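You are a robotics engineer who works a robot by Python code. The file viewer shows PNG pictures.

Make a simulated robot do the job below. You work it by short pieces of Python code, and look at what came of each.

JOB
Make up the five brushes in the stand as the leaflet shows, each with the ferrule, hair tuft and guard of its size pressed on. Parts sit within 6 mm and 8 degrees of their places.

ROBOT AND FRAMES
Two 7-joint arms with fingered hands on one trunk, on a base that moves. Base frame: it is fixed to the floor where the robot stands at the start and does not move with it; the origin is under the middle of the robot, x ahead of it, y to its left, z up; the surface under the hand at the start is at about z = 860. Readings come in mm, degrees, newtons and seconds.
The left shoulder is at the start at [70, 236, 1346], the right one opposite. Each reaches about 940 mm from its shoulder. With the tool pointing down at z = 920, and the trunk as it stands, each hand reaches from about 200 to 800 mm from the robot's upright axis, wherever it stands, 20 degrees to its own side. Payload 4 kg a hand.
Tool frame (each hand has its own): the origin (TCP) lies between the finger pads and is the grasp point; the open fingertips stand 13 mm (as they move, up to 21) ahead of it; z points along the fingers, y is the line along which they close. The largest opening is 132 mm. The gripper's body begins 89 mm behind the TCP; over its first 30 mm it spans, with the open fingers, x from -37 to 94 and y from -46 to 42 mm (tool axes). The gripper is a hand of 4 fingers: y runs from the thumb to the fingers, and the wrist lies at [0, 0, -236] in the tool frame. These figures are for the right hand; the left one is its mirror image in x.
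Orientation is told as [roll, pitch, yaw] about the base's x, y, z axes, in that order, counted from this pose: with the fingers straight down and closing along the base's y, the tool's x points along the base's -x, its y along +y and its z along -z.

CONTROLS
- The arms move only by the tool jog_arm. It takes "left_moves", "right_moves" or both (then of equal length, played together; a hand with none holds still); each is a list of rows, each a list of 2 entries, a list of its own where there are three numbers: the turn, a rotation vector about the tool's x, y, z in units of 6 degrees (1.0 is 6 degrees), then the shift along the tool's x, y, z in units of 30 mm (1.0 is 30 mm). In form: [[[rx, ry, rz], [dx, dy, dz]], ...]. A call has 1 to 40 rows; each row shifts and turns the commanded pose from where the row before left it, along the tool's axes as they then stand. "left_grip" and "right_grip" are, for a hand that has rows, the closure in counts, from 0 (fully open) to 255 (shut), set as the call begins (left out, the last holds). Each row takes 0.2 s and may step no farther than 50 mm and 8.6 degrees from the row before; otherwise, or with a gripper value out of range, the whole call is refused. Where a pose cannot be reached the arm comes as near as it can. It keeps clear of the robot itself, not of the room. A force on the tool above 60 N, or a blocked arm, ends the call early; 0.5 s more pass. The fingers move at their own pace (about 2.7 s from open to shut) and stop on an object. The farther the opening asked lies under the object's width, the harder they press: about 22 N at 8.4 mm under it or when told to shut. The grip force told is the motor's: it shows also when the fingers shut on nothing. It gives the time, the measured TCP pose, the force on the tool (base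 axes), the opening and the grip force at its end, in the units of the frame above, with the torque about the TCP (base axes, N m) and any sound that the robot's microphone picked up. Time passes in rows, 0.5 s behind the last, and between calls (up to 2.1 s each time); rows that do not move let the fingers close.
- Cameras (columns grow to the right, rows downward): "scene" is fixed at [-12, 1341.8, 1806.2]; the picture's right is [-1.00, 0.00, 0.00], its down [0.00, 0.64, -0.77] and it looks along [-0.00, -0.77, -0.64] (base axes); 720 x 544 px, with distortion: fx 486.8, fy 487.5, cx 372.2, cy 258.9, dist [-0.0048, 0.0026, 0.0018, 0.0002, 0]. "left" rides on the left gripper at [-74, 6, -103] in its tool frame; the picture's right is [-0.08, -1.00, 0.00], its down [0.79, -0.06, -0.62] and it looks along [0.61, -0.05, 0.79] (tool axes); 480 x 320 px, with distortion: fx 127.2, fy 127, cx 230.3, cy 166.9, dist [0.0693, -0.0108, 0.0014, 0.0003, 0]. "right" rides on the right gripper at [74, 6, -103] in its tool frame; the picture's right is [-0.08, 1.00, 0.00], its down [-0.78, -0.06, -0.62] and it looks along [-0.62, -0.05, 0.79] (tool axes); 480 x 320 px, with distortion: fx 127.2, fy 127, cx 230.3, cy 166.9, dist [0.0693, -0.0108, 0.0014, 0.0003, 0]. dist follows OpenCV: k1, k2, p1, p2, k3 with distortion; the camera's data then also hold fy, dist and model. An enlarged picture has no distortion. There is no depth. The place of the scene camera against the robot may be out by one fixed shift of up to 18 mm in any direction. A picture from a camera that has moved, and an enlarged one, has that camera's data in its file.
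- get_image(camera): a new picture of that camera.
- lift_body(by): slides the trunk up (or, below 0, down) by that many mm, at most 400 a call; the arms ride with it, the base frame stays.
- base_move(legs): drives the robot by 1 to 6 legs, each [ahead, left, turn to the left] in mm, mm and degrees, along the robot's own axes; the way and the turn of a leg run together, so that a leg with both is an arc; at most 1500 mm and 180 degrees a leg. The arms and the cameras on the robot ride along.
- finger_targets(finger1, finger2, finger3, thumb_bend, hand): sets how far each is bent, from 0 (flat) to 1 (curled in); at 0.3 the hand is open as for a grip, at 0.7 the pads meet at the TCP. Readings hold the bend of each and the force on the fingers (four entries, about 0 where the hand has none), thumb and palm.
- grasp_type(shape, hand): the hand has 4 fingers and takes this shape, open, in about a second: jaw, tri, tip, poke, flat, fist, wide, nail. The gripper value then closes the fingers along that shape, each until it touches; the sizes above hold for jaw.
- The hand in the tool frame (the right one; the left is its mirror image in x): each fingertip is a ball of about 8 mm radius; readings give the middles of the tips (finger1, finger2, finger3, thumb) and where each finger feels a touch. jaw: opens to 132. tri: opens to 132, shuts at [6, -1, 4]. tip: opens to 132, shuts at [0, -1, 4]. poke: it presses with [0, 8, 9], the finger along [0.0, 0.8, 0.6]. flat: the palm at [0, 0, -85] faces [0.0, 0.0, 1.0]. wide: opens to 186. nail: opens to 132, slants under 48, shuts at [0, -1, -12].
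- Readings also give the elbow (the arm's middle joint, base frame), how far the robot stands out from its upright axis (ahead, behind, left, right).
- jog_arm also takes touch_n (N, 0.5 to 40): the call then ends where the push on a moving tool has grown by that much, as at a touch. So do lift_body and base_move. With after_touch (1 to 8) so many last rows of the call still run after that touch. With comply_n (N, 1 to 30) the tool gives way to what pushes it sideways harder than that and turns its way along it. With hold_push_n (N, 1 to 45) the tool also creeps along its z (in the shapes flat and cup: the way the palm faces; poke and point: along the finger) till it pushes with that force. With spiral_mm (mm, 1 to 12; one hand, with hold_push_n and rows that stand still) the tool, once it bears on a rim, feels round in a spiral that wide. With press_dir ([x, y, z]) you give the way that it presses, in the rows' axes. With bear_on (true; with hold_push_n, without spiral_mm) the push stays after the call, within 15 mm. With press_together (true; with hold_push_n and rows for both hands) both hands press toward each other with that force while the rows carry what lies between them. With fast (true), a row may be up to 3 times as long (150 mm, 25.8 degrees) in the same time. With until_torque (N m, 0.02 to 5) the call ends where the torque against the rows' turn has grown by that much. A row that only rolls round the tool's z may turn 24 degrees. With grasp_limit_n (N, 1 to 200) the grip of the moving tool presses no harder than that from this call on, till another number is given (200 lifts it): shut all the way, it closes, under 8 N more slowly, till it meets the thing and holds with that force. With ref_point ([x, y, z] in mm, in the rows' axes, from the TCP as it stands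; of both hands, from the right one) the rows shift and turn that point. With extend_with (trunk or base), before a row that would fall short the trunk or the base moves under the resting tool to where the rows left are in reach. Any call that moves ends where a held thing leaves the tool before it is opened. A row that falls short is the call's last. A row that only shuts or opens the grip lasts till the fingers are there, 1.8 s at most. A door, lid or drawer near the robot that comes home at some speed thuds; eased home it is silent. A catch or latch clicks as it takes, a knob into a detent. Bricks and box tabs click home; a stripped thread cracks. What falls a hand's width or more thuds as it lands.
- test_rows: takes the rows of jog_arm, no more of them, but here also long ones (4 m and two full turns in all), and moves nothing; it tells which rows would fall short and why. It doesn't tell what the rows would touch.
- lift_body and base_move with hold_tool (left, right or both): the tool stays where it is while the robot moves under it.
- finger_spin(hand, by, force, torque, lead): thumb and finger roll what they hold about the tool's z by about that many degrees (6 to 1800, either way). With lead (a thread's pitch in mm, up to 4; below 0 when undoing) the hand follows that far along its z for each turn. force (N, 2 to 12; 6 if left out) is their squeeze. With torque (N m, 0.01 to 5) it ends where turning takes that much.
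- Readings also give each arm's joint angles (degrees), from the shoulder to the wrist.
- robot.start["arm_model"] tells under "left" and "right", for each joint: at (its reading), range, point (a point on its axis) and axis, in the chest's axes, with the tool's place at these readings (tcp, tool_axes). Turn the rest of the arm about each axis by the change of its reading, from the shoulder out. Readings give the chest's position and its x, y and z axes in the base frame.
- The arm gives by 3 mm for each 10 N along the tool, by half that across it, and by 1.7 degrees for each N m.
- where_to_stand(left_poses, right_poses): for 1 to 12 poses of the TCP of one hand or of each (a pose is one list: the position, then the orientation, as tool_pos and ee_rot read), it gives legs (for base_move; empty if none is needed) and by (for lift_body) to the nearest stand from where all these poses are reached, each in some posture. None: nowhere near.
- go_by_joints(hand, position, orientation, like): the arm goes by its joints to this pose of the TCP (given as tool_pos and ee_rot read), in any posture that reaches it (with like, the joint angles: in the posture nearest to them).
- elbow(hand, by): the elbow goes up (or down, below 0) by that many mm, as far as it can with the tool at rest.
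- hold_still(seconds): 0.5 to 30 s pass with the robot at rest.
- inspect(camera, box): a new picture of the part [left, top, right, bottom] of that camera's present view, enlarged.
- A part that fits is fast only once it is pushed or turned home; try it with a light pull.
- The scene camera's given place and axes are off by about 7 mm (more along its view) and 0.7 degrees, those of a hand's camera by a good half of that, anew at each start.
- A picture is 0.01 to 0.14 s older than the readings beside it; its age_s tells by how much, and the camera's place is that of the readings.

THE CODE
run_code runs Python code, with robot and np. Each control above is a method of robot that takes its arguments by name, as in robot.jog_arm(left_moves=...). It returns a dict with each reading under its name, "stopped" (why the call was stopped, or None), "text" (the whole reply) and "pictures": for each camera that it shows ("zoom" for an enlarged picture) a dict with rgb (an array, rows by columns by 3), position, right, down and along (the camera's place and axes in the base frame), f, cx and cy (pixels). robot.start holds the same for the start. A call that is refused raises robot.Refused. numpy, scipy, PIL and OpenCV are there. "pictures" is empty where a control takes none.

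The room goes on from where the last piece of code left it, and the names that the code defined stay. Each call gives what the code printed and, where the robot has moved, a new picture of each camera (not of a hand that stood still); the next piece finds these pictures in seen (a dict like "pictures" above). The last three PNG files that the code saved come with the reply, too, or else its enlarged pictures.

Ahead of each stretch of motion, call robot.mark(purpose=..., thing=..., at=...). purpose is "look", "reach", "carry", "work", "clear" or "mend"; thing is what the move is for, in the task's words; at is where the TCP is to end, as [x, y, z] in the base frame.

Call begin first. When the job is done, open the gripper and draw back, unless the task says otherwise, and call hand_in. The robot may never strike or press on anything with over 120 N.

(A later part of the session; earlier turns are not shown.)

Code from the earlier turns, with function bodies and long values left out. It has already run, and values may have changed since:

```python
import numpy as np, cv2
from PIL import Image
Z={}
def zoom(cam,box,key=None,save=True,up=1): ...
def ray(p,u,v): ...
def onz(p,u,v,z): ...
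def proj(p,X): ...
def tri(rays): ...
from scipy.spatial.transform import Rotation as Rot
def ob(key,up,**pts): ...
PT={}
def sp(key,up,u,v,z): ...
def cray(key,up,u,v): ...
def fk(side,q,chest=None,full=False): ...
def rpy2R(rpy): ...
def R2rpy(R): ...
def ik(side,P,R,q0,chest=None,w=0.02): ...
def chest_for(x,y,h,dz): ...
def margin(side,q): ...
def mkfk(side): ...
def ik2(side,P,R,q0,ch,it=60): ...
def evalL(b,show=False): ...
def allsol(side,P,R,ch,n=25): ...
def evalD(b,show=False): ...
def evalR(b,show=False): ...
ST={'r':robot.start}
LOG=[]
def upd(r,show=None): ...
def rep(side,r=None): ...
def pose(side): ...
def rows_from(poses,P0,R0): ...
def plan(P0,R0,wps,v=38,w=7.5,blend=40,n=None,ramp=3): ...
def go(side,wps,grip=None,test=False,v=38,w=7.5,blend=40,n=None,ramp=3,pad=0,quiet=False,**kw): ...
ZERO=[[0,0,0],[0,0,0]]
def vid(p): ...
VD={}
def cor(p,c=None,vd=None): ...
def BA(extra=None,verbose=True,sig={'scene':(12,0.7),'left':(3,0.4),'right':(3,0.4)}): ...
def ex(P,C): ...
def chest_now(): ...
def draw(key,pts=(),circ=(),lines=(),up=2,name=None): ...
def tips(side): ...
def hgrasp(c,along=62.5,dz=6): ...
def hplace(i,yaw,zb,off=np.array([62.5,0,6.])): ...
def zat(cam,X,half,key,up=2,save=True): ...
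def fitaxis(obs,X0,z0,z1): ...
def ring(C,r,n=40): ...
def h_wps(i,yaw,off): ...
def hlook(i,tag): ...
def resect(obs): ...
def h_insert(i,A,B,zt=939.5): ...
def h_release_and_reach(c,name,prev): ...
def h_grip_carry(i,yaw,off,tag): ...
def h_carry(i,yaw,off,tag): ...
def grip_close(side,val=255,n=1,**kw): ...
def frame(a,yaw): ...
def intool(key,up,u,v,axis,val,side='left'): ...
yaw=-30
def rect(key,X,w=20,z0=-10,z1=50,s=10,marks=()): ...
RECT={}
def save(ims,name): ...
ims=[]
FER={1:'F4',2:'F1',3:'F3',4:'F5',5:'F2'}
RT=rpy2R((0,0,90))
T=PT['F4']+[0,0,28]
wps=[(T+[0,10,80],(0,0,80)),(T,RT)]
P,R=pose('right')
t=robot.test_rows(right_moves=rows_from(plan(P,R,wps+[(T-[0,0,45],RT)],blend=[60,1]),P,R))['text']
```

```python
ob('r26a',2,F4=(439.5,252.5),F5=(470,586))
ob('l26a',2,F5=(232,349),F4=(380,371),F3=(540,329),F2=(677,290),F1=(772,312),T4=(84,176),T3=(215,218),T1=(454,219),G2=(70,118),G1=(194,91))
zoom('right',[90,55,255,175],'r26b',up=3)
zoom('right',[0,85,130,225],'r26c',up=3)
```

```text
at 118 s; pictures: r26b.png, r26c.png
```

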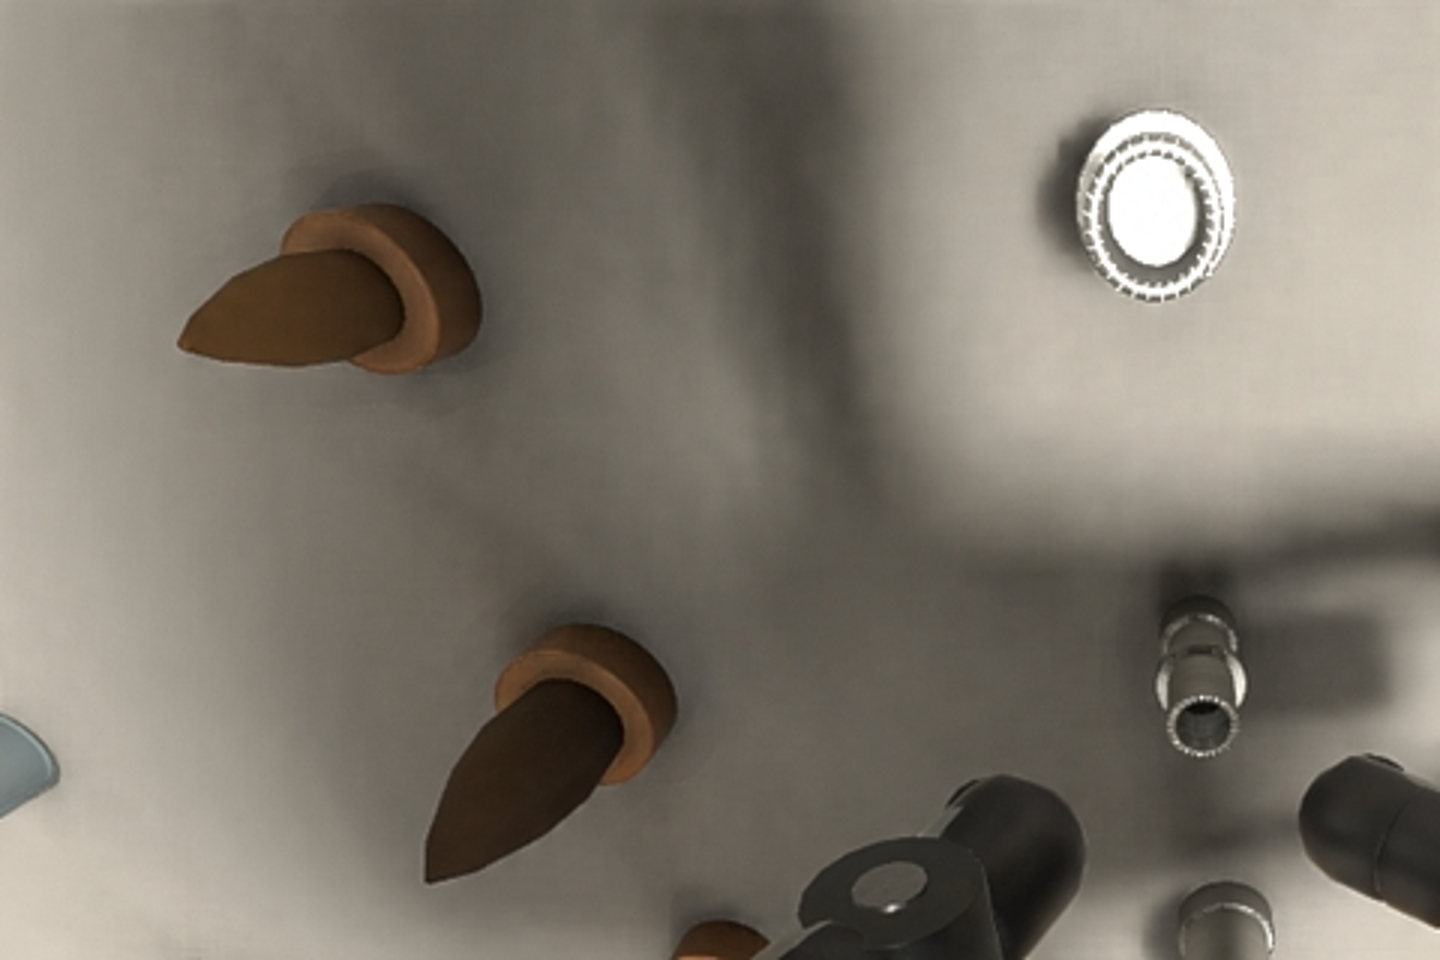

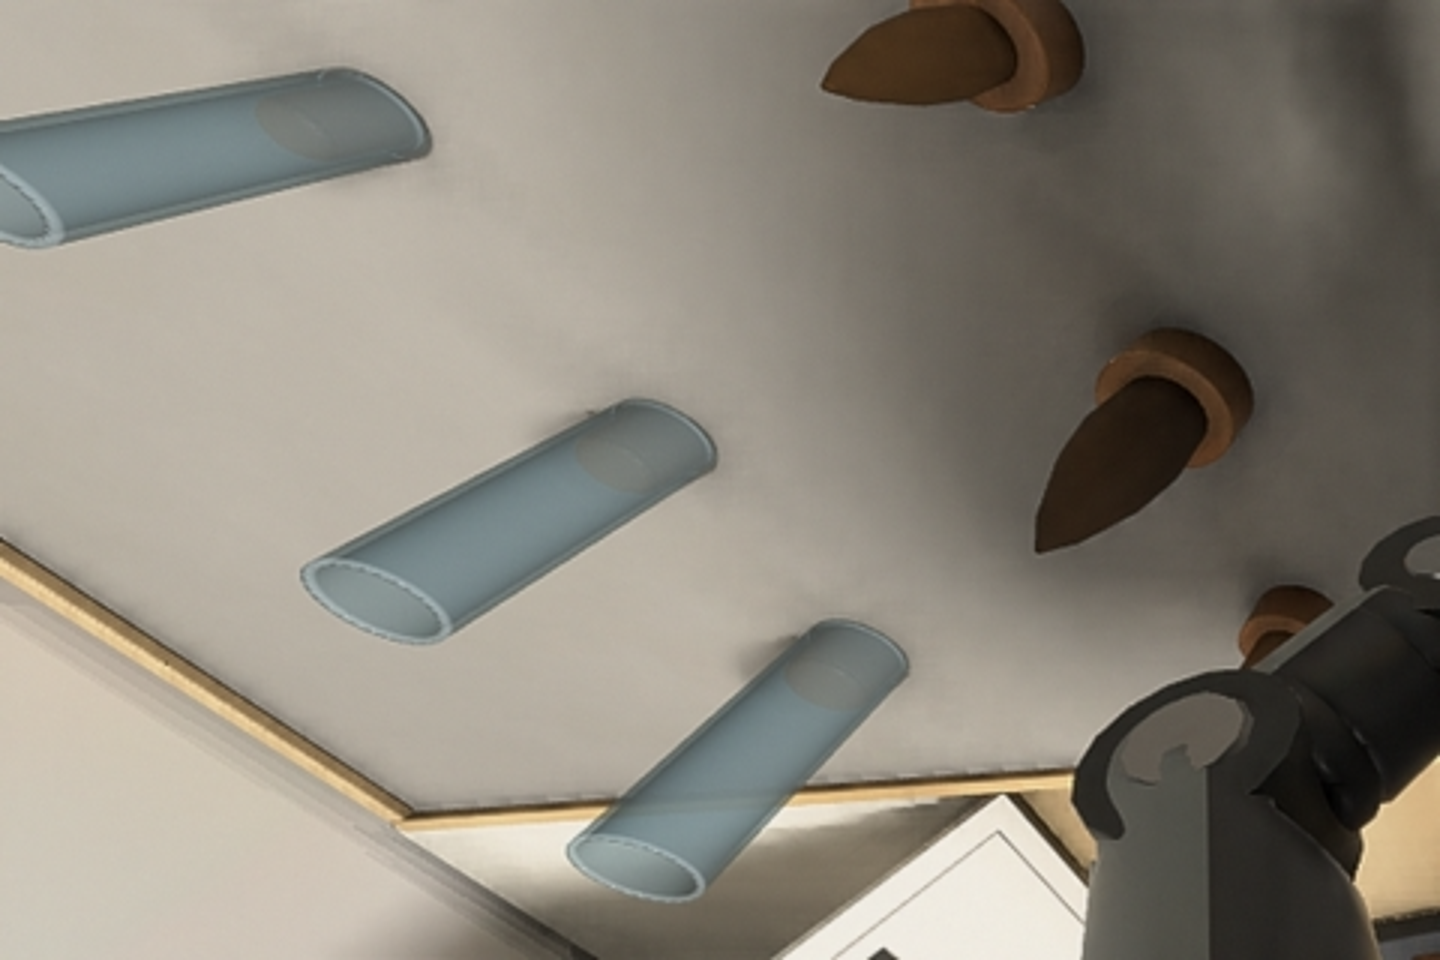

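```python
ob('r26b',3,F3=(1153,219),T3=(178,346),T4=(427,883))
ob('r26c',3,G4=(377,602),G5=(636,868))
s=BA(ex)
def truepose(side,key):
    """tool pose implied by the fitted view correction"""
    P,R=pose(side);p=Z[key];vd=VD.get(vid(p),np.zeros(6))
    Rc=np.stack([p['right'],p['down'],p['along']],1);Q=Rc@Rot.from_rotvec(np.radians(vd[3:])).as_matrix()@Rc.T
    return p['position']+Rc@vd[:3]+Q@(P-p['position']),Q@R
P,R=truepose('right','r26a');print(P,pose('right')[0])
C=[(P+R@np.array([0,20.8,4.8]),7.5),(P+R@np.array([0,-22.8,3.7]),9.3)]
draw('r26a',circ=C);draw('s26a',circ=C);draw('l26a',circ=C)
```

```text
{'scene': array([-1.73, -6.89, -0.4 ,  0.5 ,  0.6 ,  0.34]), 'left': array([-0.89,  2.29, -0.35,  0.06, -0.4 , -0.07]), 'right': array([-2.87, -0.33,  0.77,  0.31, -0.18,  0.32])}
sd [2.3  1.94 2.95 0.06 0.08 0.11 0.88 0.64 0.81 0.11 0.06 0.08 0.74 0.9  0.85 0.12 0.09 0.08] [0.66 0.88 0.79]
max res {'l0a': 0.1, 'l0b': 0.6, 'l0c': 0.1, 'l1a': 0.4, 'l1b': 0.3, 'l25a': 0.6, 'l25b': 0.1, 'l26a': 0.6, 'l2a': 0.4, 'l2b': 0.4, 'l5a': 0.7, 'r0a': 0.2, 'r0b': 0.1, 'r0c': 0.3, 'r0d': 0.1, 'r0e': 0.1, 'r0f': 0.1, 'r1a': 0.4, 'r1b': 0.3, 'r1c': 0.3, 'r25a': 0.5, 'r26a': 0.1, 'r26b': 0.2, 'r26c': 0.1, 'r5a': 0.1, 's0a': 0.3, 's0b': 0.3, 's0c': 0.4, 's0d': 0.4, 's25a': 0.3, 's5a': 0.3}
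left [ 0.12  0.08 -0.28 -0.01  0.09 -0.06]
left [ 0.31  0.42  0.8  -0.08 -0.02 -0.02]
left [-0.9  -0.2  -0.52 -0.04 -0.02  0.06]
left [ 0.07 -0.18 -0.43  0.04  0.02 -0.01]
left [-0.5  -0.5   0.38  0.07 -0.02  0.09]
left [ 0.81  0.55  0.07  0.02 -0.06 -0.06]
right [-0.55  0.01  0.58 -0.03 -0.07  0.04]
right [ 1.2   0.2   0.05 -0.05  0.03  0.02]
right [-0.99 -0.26 -0.09  0.02 -0.08 -0.01]
right [ 0.13 -0.4  -0.95  0.08  0.04 -0.02]
right [ 0.07  0.43  0.4  -0.01  0.07 -0.01]
{'Bb': [501.6, 578.7, 882.4], 'Bg': [505.1, 398.8, 880.8], 'Bk': [502.8, 518.9, 882.9], 'Br': [503.8, 458.9, 879.1], 'By': [499.9, 639.1, 880.6], 'Ca': [487.2, 274.3, 905.2], 'Cb': [541.4, 286.7, 905.3], 'Cc': [548.8, 2.2, 905.3], 'Cd': [603.0, 14.5, 905.3], 'Ce': [487.2, 274.6, 870.7], 'Cf': [463.8, 278.7, 869.1], 'F1': [497.0, -370.2, 899.8], 'F2': [496.0, -310.4, 908.9], 'F3': [494.7, -250.5, 902.9], 'F4': [493.7, -190.5, 897.0], 'F5': [492.5, -130.8, 905.8], 'G1': [706.4, -365.8, 921.5], 'G2': [705.5, -306.0, 913.3], 'G3': [704.6, -246.5, 908.9], 'G4': [703.5, -186.5, 916.7], 'G5': [702.2, -126.6, 925.0], 'H1': [520.5, 253.3, 905.4], 'H2': [532.8, 198.8, 905.4], 'H3': [545.2, 144.3, 905.4], 'H4': [557.5, 89.6, 905.4], 'H5': [569.8, 35.0, 905.3], 'K1': [520.4, 253.3, 996.1], 'K2': [533.2, 199.4, 995.7], 'K3': [544.9, 144.3, 996.0], 'K4': [557.0, 90.2, 995.8], 'K5': [569.2, 36.0, 996.0], 'Sb': [616.7, 581.4, 882.3], 'Sg': [620.1, 401.1, 880.9], 'Sk': [617.9, 521.4, 883.1], 'Sr': [618.7, 461.1, 878.9], 'Sy': [615.1, 641.4, 880.4], 'T1': [596.6, -368.0, 903.0], 'T2': [595.0, -307.6, 916.0], 'T3': [594.5, -248.4, 907.1], 'T4': [593.5, -188.5, 919.1], 'T5': [592.3, -129.2, 910.9], 'Xk1': [572.5, 33.8, 1039.0], 'Xk2': [572.7, 33.7, 1027.5]}
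[ 495.93 -187.67  924.66] [ 496.1 -188.3  924.7]
at 118 s; pictures: r26a.png, s26a.png, l26a.png
```

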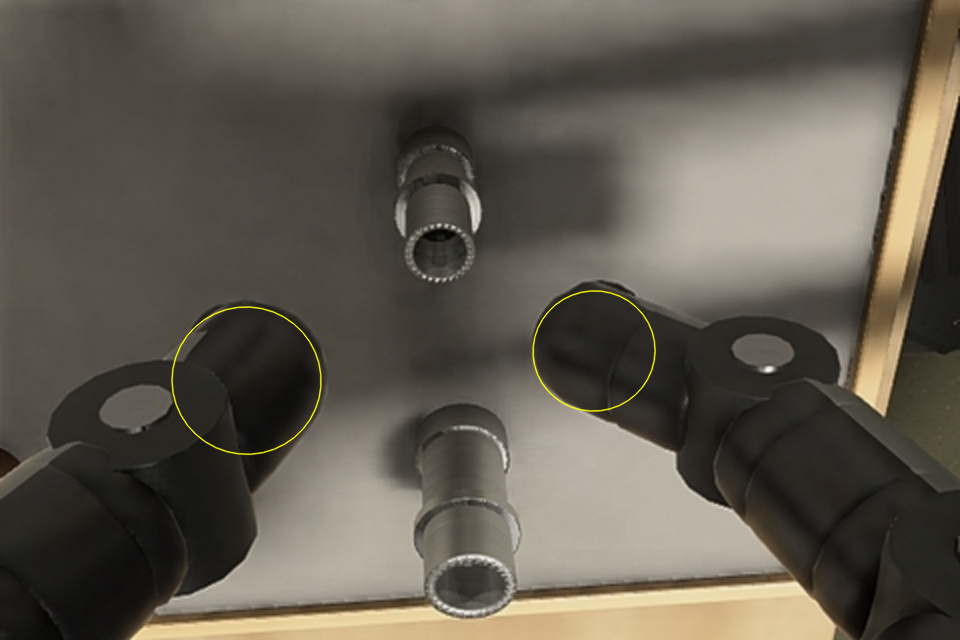

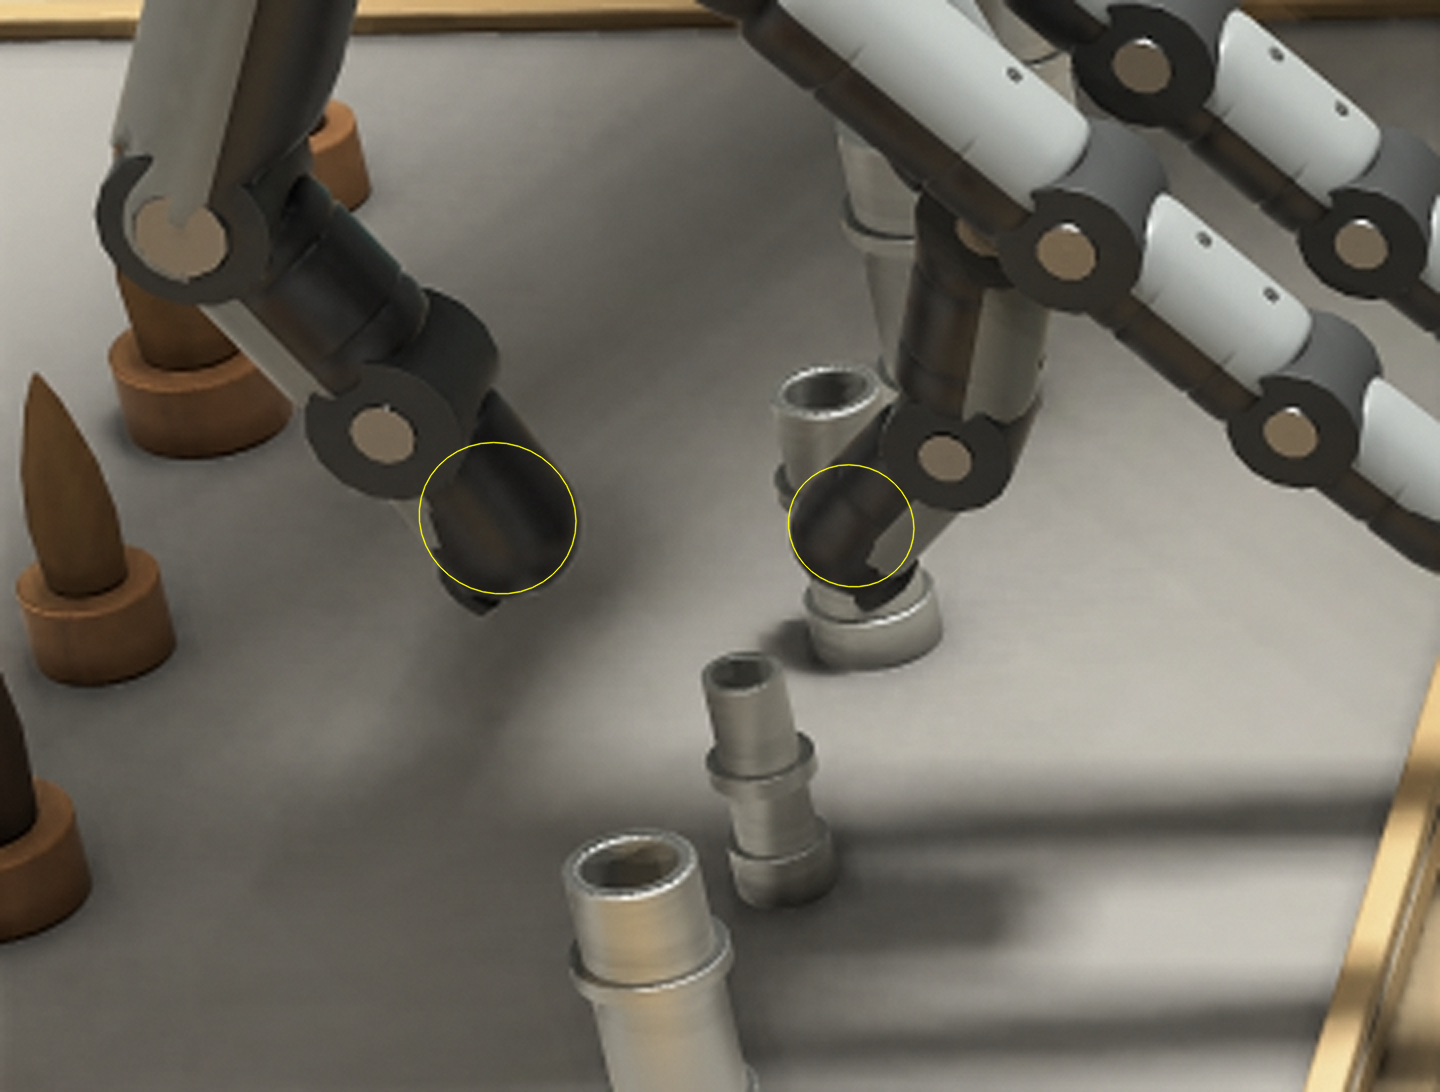

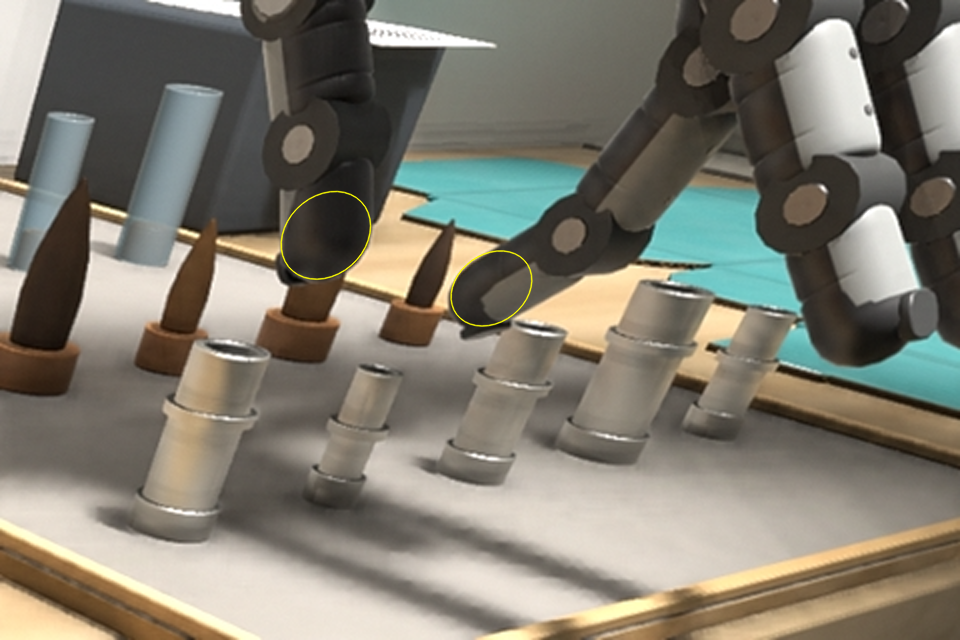

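```python
RG_=RT@Rot.from_euler('x',-2.5,degrees=True).as_matrix()
PINCH=np.array([0.3,0,4.4])
def tcp_for(C,R=None): 
    R=RG_ if R is None else R
    return np.array(C,float)-R@PINCH
MAT=865.5
def fer_gz(i): return (873.0+PT[FER[i]][2]-14)/2+0.7
Pt,Rt=truepose('right','r26a');P,R=pose('right')
C=PT['F4'].copy();C[2]=fer_gz(1);T=tcp_for(C)+(P-Pt);print(C,T)
robot.mark(purpose='reach',thing='ferrule for the red brush',at=T.tolist())
r=go('right',[(T+[0,0,22],RG_),(T,RG_)],v=14,blend=10,ramp=2)
def pinchview(name='rp'):
    p=zoom('right',[200,125,275,190],name,save=False)
    P,R=pose('right');p0=dict(p)
    im=cv2.resize(p['rgb'],None,fx=2,fy=2,interpolation=cv2.INTER_CUBIC)
    q=cor(p,None,np.zeros(6))
    u=(proj(q,P+R@PINCH)+.5)*2-.5;cv2.drawMarker(im,tuple(int(round(a)) for a in u),(255,0,255),cv2.MARKER_CROSS,14,1)
    Image.fromarray(im).save(name+'.png')
pinchview()
zat('scene',C+[0,0,10],55,'sp',save=False);zat('left',C+[0,0,10],55,'lp',save=False)
save([rect('sp',C,30,-22,35),rect('lp',C,30,-22,35)],'side')
```

```text
[ 493.65 -190.48  878.69] [ 494.01 -190.81  883.13]
t=119.1 right pos [489.8, -192.1, 883.7] rot [2.7, 0.0, 90.0] F [0.8, -0.6, 1.0] T [-0.02, 0.01, -0.03] gap 25.6 grip 0.1
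    q [84.5, 67.1, -122.4, 109.2, -56.2, -11.5, -35.4] elbow [389.0, -392.7, 1362.5] tips [[23.5, 101.0, -10.4], [-0.7, 21.1, 4.8], [-22.8, 100.8, -11.3], [-0.1, -23.0, 4.1]] ff [0.0, 0.1, 0.0, 0.1, 0.0, 0.0]
at 119 s; pictures: scene, right, left, rp.png, side.png
```

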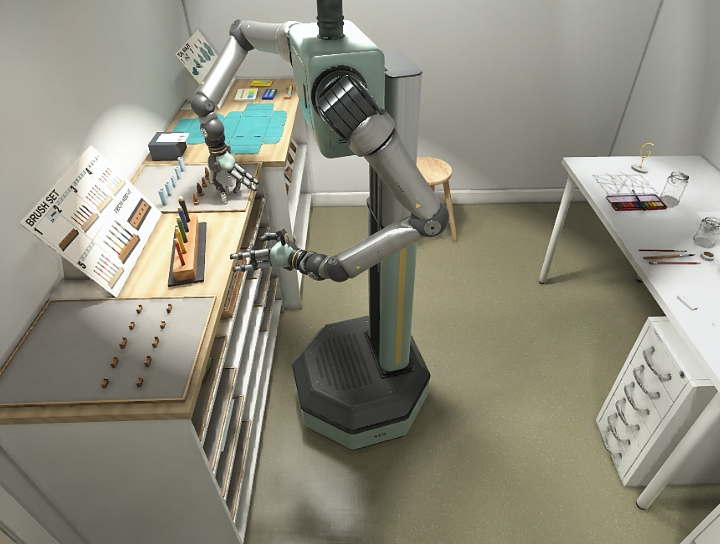

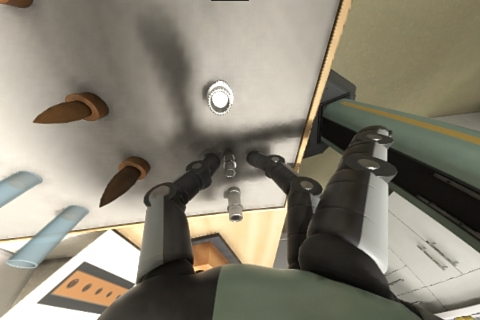

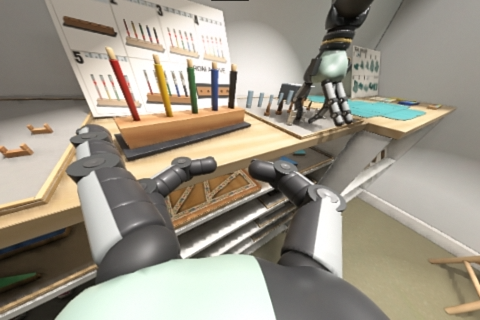

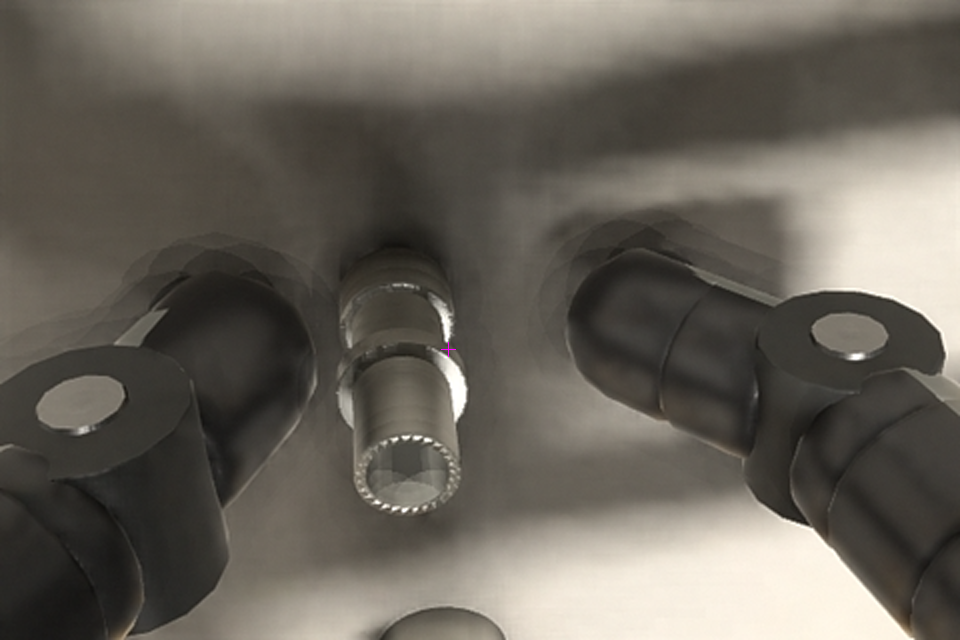

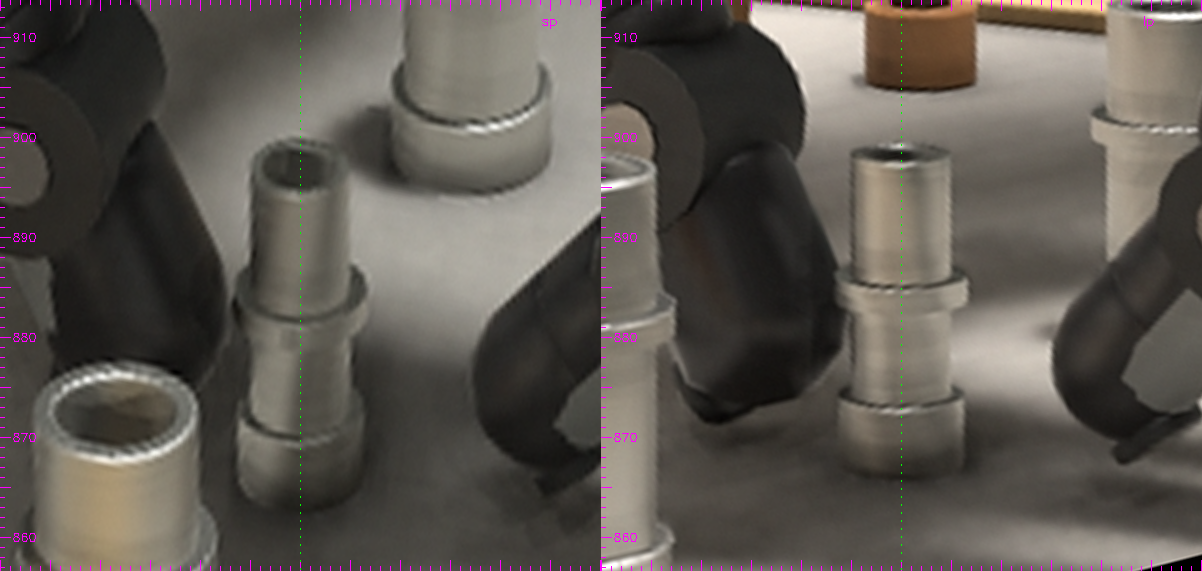

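```python
import re,ast
def cmdpos(side,N=6):
    """commanded TCP, from the rounded fingertip places that test_rows tells"""
    P,R=pose(side);tp=np.array(ST['r'][side+'_fingertips']);E=[]
    for k in range(N):
        d=np.ones(3)*k/N
        t=robot.test_rows(**{side+'_moves':[[[0,0,0],[float(x) for x in R.T@d/30]]]})['text']
        F=np.array(ast.literal_eval(t.split('(base frame): ')[1].split('\n')[0]))
        E.append(F-tp@R.T-d)
    return np.mean(E,0)
print(cmdpos('right'),pose('right')[0])
print(cmdpos('left'),pose('left')[0])
print(robot.get_image(camera='right')['text'])
```

```text
[[ 489.81 -190.92  884.6 ]
 [ 489.89 -191.95  883.72]
 [ 489.57 -191.22  883.71]
 [ 489.8  -191.35  884.1 ]] [ 489.8 -192.1  883.7]
[[327.71 174.54 923.65]
 [328.54 173.95 923.53]
 [328.21 173.97 923.55]
 [327.65 173.79 923.09]] [327.7 174.7 922.4]
taken
at 119 s; pictures: scene
```

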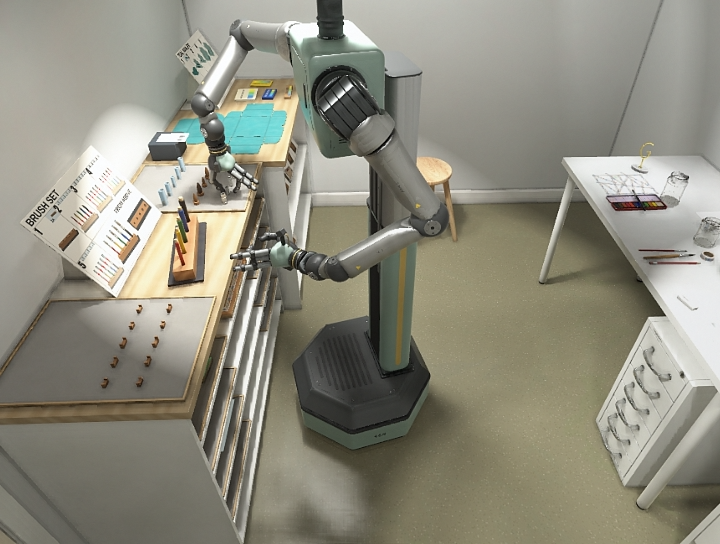

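```python
def cmd(side):
    return cmdpos(side,4).mean(0),pose(side)[1]
def goc(side,wps,grip=None,v=38,w=7.5,blend=40,n=None,ramp=3,pad=0,quiet=False,check=False,**kw):
    P0,R0=cmd(side);rows=rows_from(plan(P0,R0,wps,v,w,blend,n,ramp),P0,R0)+[ZERO]*pad
    if check:
        t=robot.test_rows(**{side+'_moves':rows})['text']
        assert 'every row' in t,t
    a={side+'_moves':rows}
    if grip is not None: a[side+'_grip']=int(grip)
    r=robot.jog_arm(**a,**kw);upd(r,None if quiet else side);return r
def nudge(side,d,n=1,pad=0,grip=None,**kw):
    R=pose(side)[1];rows=[[[0,0,0],[float(x) for x in R.T@np.array(d,float)/30/n]]]*n+[ZERO]*pad
    a={side+'_moves':rows}
    if grip is not None: a[side+'_grip']=int(grip)
    r=upd(robot.jog_arm(**a,**kw),side);print('    touch',r.get(side+'_touch'));return r
def part_off(key,u,v,ztop,zg,up=2):
    """where the part's axis is, from the pinch point (base axes); heights from the mean of read and commanded pose"""
    P,R=pose('right');Pc=cmd('right')[0];dz=(Pc[2]-P[2])*.7
    q=cor(Z[key],None,np.zeros(6));X=onz(q,(u+.5)/up-.5,(v+.5)/up-.5,ztop-dz)
    d=X-(P+R@PINCH);d[2]=zg-(P[2]+dz+(R@PINCH)[2]);print('offset',d,'cmd-read',Pc-P);return d
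d=part_off('rp',408,475,PT['F4'][2],fer_gz(1))
nudge('right',d,n=2)
pinchview()
```

```text
offset [ 5.08  1.51 -0.87] cmd-read [-0.03  0.82  0.37]
t=119.7 right pos [493.3, -190.1, 882.5] rot [2.7, 0.1, 89.9] F [-0.1, -0.5, 0.5] T [0.02, 0.01, 0.02] gap 25.6 grip 0.0
    q [84.4, 66.5, -122.2, 108.4, -56.2, -11.1, -35.4] elbow [391.5, -388.9, 1361.8] tips [[23.5, 101.0, -10.4], [-0.7, 21.1, 4.8], [-22.8, 100.8, -11.3], [-0.1, -23.0, 4.1]] ff [0.1, 0.1, 0.0, 0.0, 0.0, 0.1]
    touch None
at 120 s; pictures: scene, right, rp.png
```

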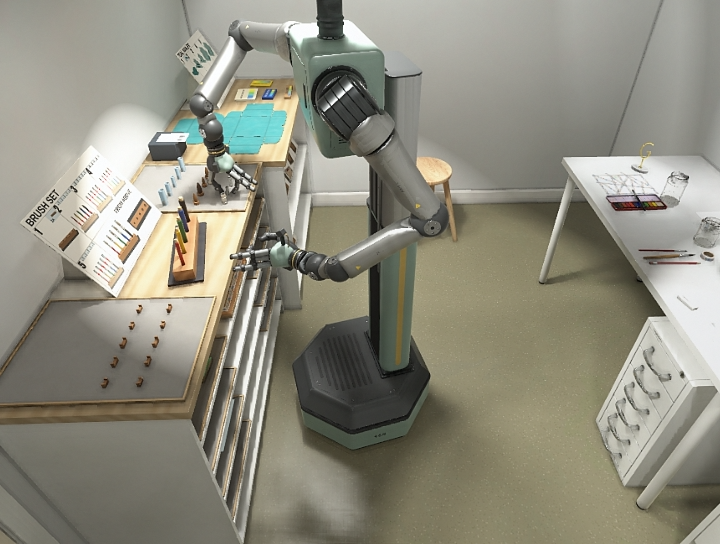

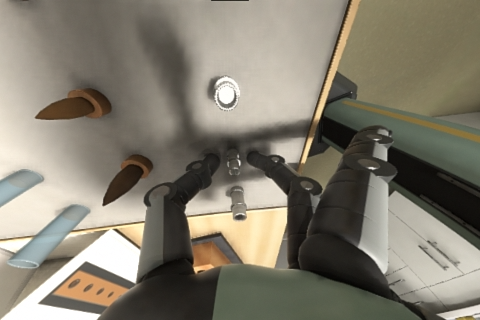

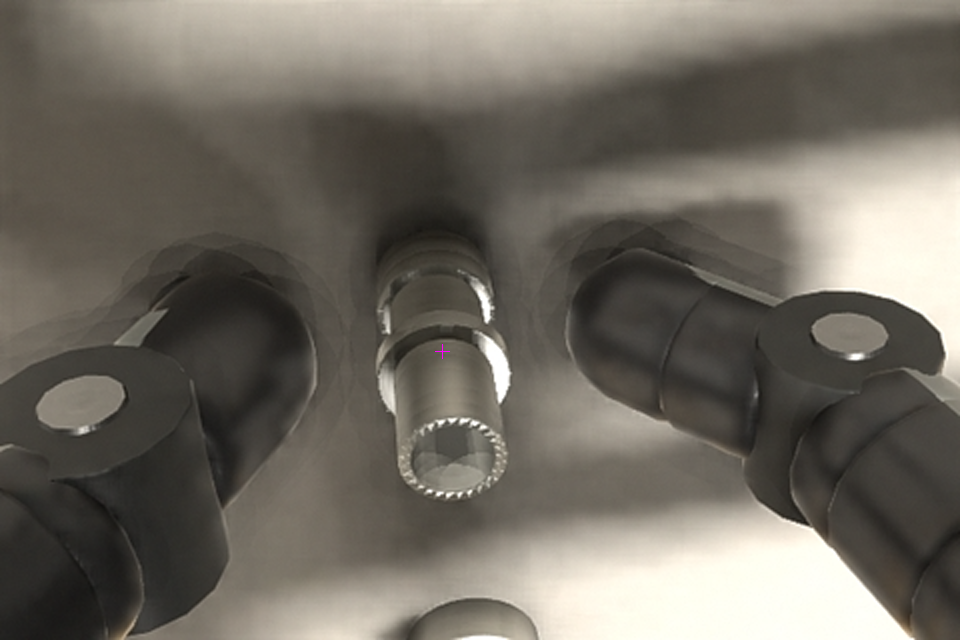

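```python
r=nudge('right',[0,0,0],n=1,pad=5,grip=255)
pinchview()
zat('scene',C+[0,0,10],55,'sp',save=False);zat('left',C+[0,0,10],55,'lp',save=False)
save([rect('sp',C,30,-22,35),rect('lp',C,30,-22,35)],'side')
```

```text
t=122.4 right pos [494.1, -189.2, 882.6] rot [2.6, -0.1, 90.0] F [-0.2, 1.9, 1.3] T [0.05, -0.01, 0.01] gap 0.1 grip 21.7
    q [84.5, 66.3, -122.1, 108.3, -56.2, -11.0, -35.4] elbow [391.4, -387.4, 1360.7] tips [[23.1, 97.6, -8.7], [-0.1, 1.3, 3.5], [-23.7, 95.4, -6.3], [0.8, -5.9, 1.6]] ff [0.1, 0.0, 0.0, 0.0, 0.0, 0.0]
    touch None
at 122 s; pictures: scene, right, left, rp.png, side.png
```

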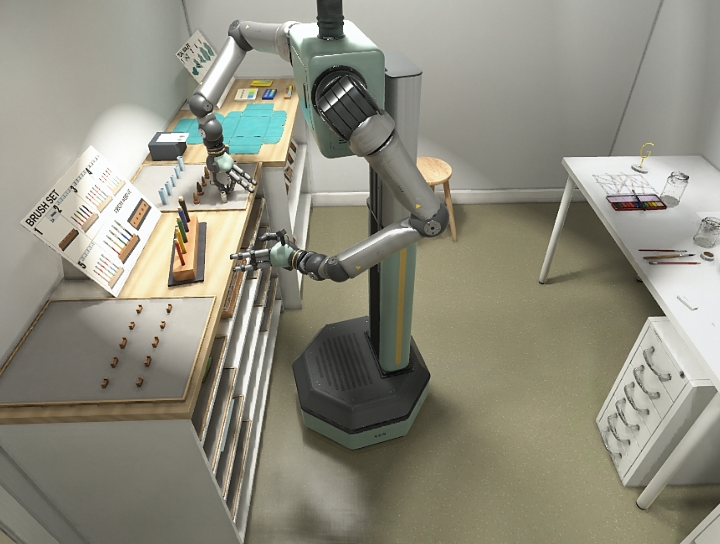

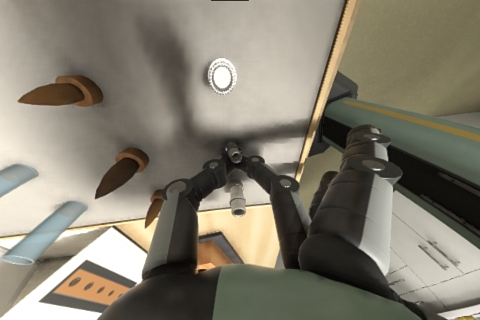

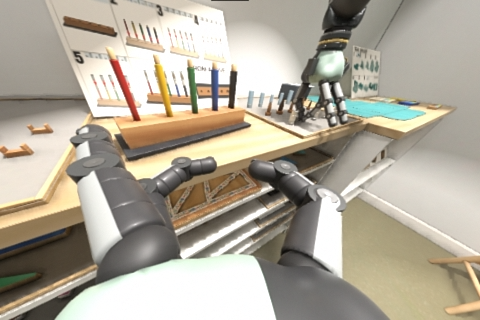

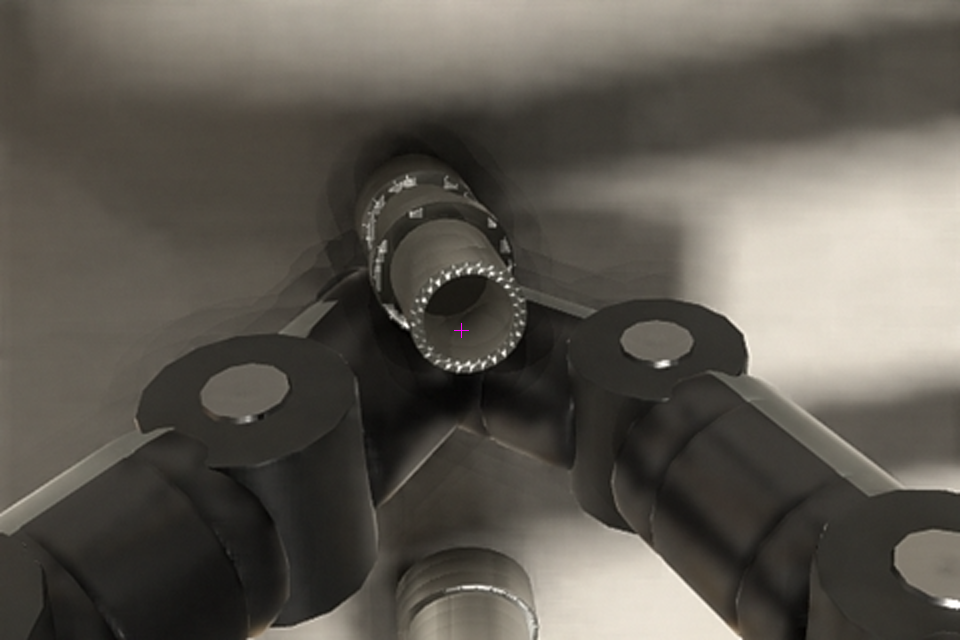

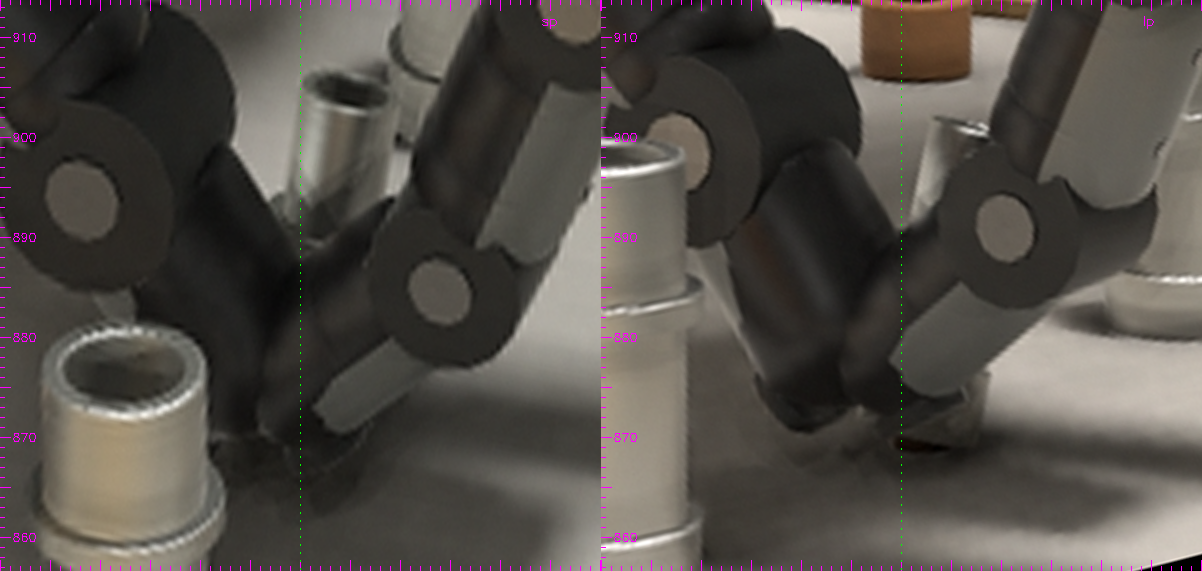

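```python
r=robot.get_image(camera='right');print(r['text'],r.get('t'))
pinchview()
zat('scene',C+[0,-8,10],55,'sp',save=False);zat('left',C+[0,-8,10],55,'lp',save=False)
save([rect('sp',C+[0,-8,0],30,-22,35),rect('lp',C+[0,-8,0],30,-22,35)],'side')
print(LOG[-1]['text'])
```

```text
taken None
t: 122.4
left_tool_pos: [327.8, 175.0, 922.4]
left_ee_rot: [-121.2, -89.9, 91.4]
left_contact_force: [-0.8, 0.8, 0.1]
left_mean force: [-0.16, -0.08, -0.03]
left_ft_torque: [-0.03, 0.01, 0.0]
left_finger_gap: 27.8
left_finger_force: 0.1
left_shape: nail
left_bend: [0.01, 0.66, 0.01, 0.5]
left_finger forces: [0.0, 0.1, 0.1, 0.1, 0.0, 0.0]
left_fingertips: [[-23.1, 101.8, -11.4], [-0.1, 22.1, -10.3], [22.8, 102.2, -12.0], [-0.3, -23.4, -12.6]]
left_joint angles: [-38.3, 10.0, -9.4, 102.9, -35.3, 23.3, 76.7]
left_elbow: [-174.9, 319.2, 1108.8]
right_tool_pos: [494.1, -189.2, 882.6]
right_ee_rot: [2.6, -0.1, 90.0]
right_contact_force: [-0.2, 1.9, 1.3]
right_mean force: [-0.05, 1.18, 0.84]
right_ft_torque: [0.05, -0.01, 0.01]
right_finger_gap: 0.1
right_finger_force: 21.7
right_shape: tip
right_bend: [0.07, 0.72, 0.08, 0.72]
right_finger forces: [0.1, 0.0, 0.0, 0.0, 0.0, 0.0]
right_fingertips: [[23.1, 97.6, -8.7], [-0.1, 1.3, 3.5], [-23.7, 95.4, -6.3], [0.8, -5.9, 1.6]]
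right_joint angles: [84.5, 66.3, -122.1, 108.3, -56.2, -11.0, -35.4]
right_elbow: [391.4, -387.4, 1360.7]
right joints allow a turn about the tool's z of: [210.0, -140.0]
trunk travel left (down, up): [-876.0, 64.0]
robot x, y, heading: [20.0, 75.8, 16.0]
stands out: [469.0, 288.0, 352.0, 623.0]
chest position: [21.9, 72.0, 1394.3]
chest axes: [[0.9619, 0.2733, -0.0014], [-0.2733, 0.9619, 0.0007], [0.0015, -0.0003, 1.0]]
at 122 s; pictures: rp.png, side.png
```

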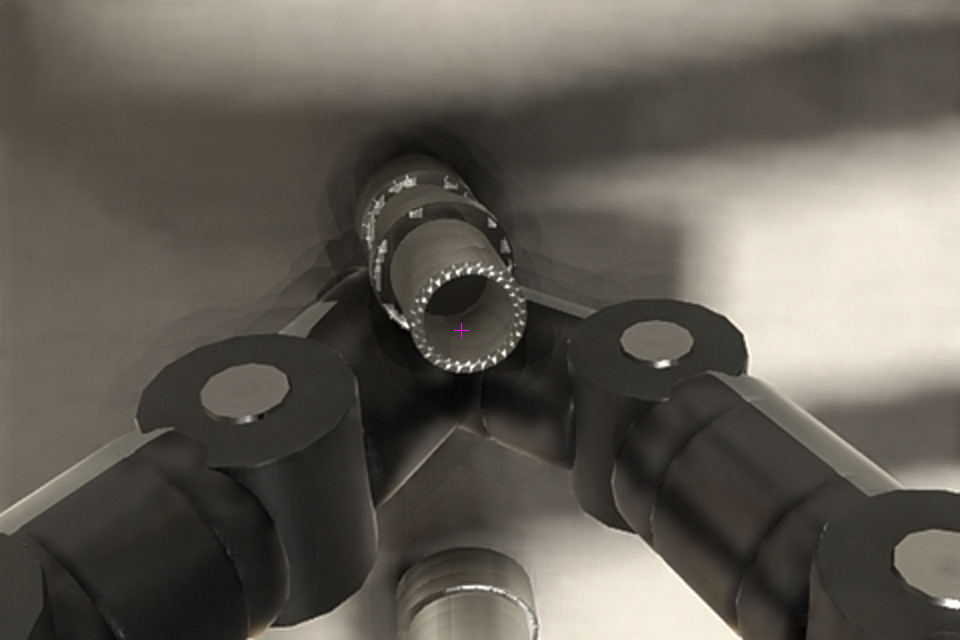

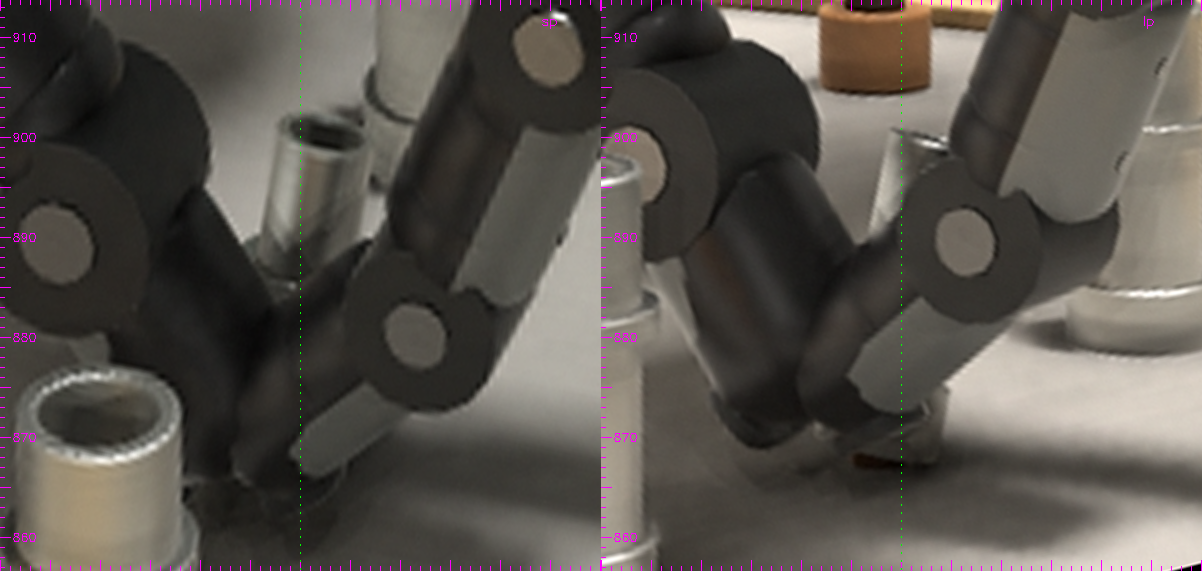

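```python
def rray(key,u,v,off=0):
    X,e,w,z1,s=RECT[key];G=X+e*((u-off)/s-w)+np.array([0,0,z1-v/s]);o=cor(Z[key])['position'];d=G-o
    return o,d/np.linalg.norm(d)
zoom('right',[100,50,260,230],'rw',up=3)
zoom('right',[215,135,255,168],'rz',up=2)
```

```text
at 122 s; pictures: rw.png, rz.png
```

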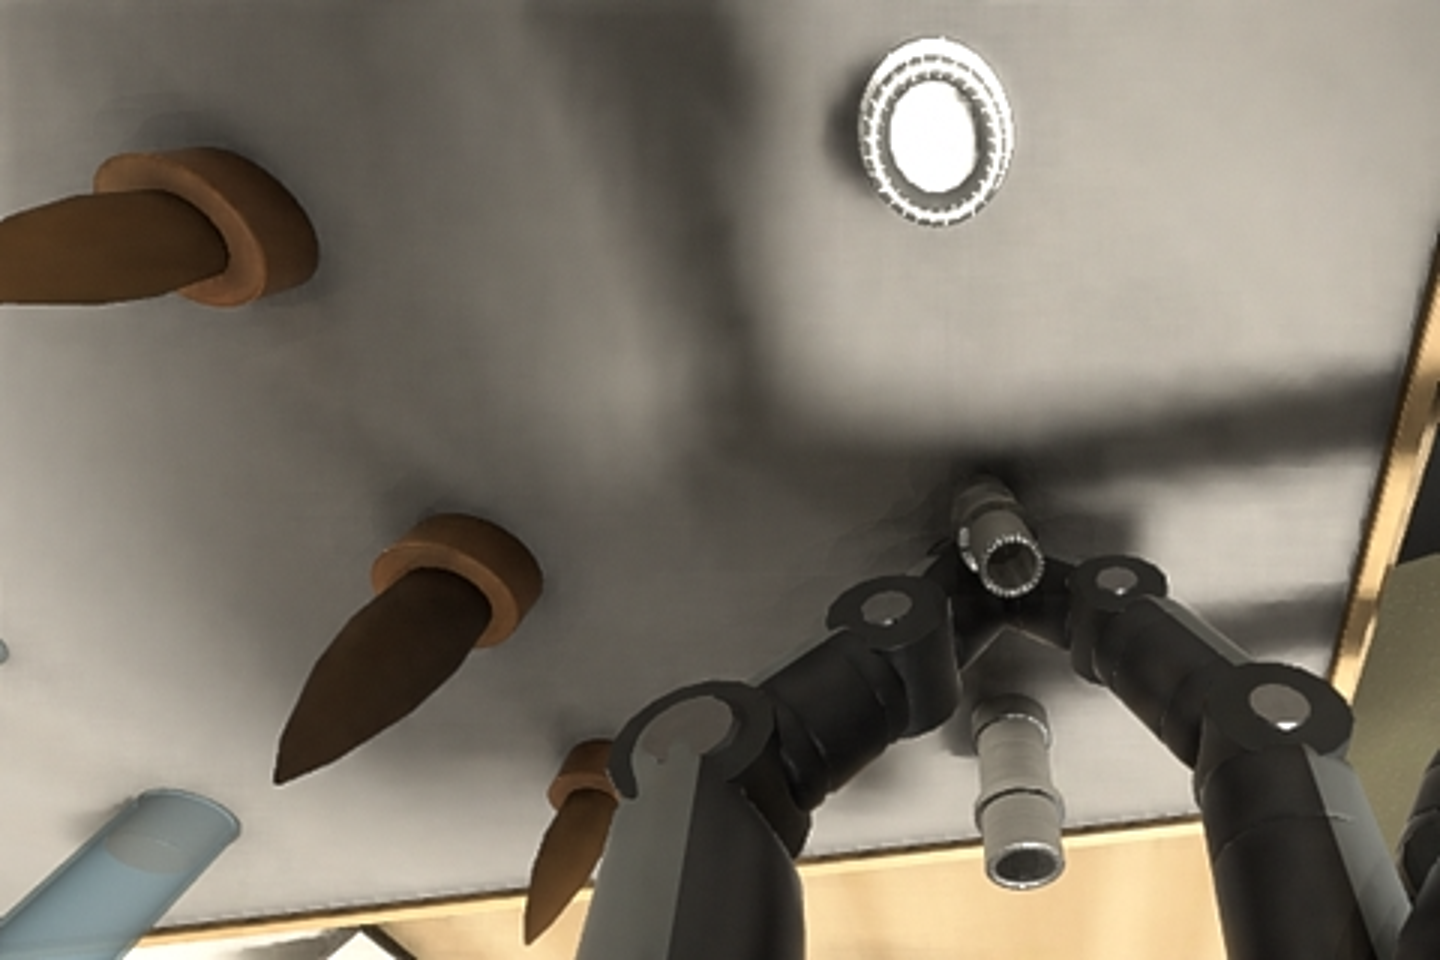

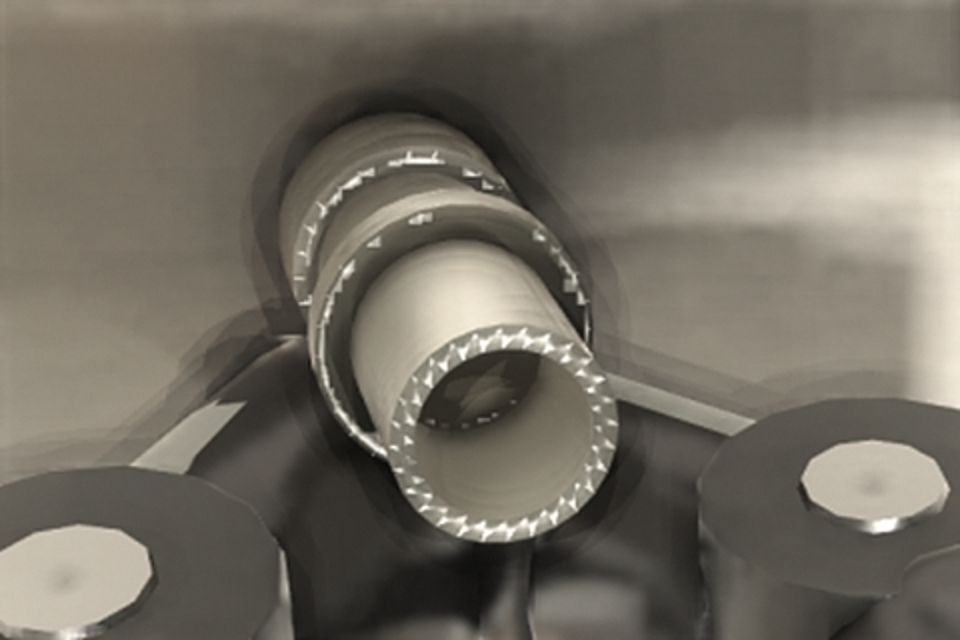

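```python
resect([('rw',3,'F3',936,147),('rw',3,'T4',277,783),('rw',3,'T5',527,943),('rw',3,'F5',1024,864)])
top=tri([cray('rz',2,502,434),rray('sp',321,131),rray('lp',925,141,601)]);print('top',top)
o,d=cray('rz',2,452,333);print('collar top',[o+d*(z-o[2])/d[2] for z in (884,886,888)])
o,d=cray('rz',2,409,262);print('band top',[o+d*(z-o[2])/d[2] for z in (872,874,876)])
o,d=cray('rz',2,387,213);print('base',[o+d*(z-o[2])/d[2] for z in (865.5,867,869)])
print('true tool',truepose('right','rz')[0],cmd('right')[0],PT['F4'])
```

```text
resect [ 4.16  5.08  2.71 -0.04  0.01  0.39] res 0.275
top (array([ 490.95, -198.7 ,  900.33]), [np.float64(0.5923898633450642), np.float64(0.7661205921795021), np.float64(0.49894818074463393)])
collar top [array([ 491.65, -193.89,  884.  ]), array([ 491.7 , -195.11,  886.  ]), array([ 491.75, -196.33,  888.  ])]
band top [array([ 493.27, -191.18,  872.  ]), array([ 493.29, -192.32,  874.  ]), array([ 493.31, -193.46,  876.  ])]
base [array([ 494.16, -190.67,  865.5 ]), array([ 494.16, -191.48,  867.  ]), array([ 494.16, -192.57,  869.  ])]
true tool [ 490.39 -183.14  883.87] [ 495.   -189.59  882.58] [ 493.65 -190.48  896.99]
at 122 s; pictures: scene
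```

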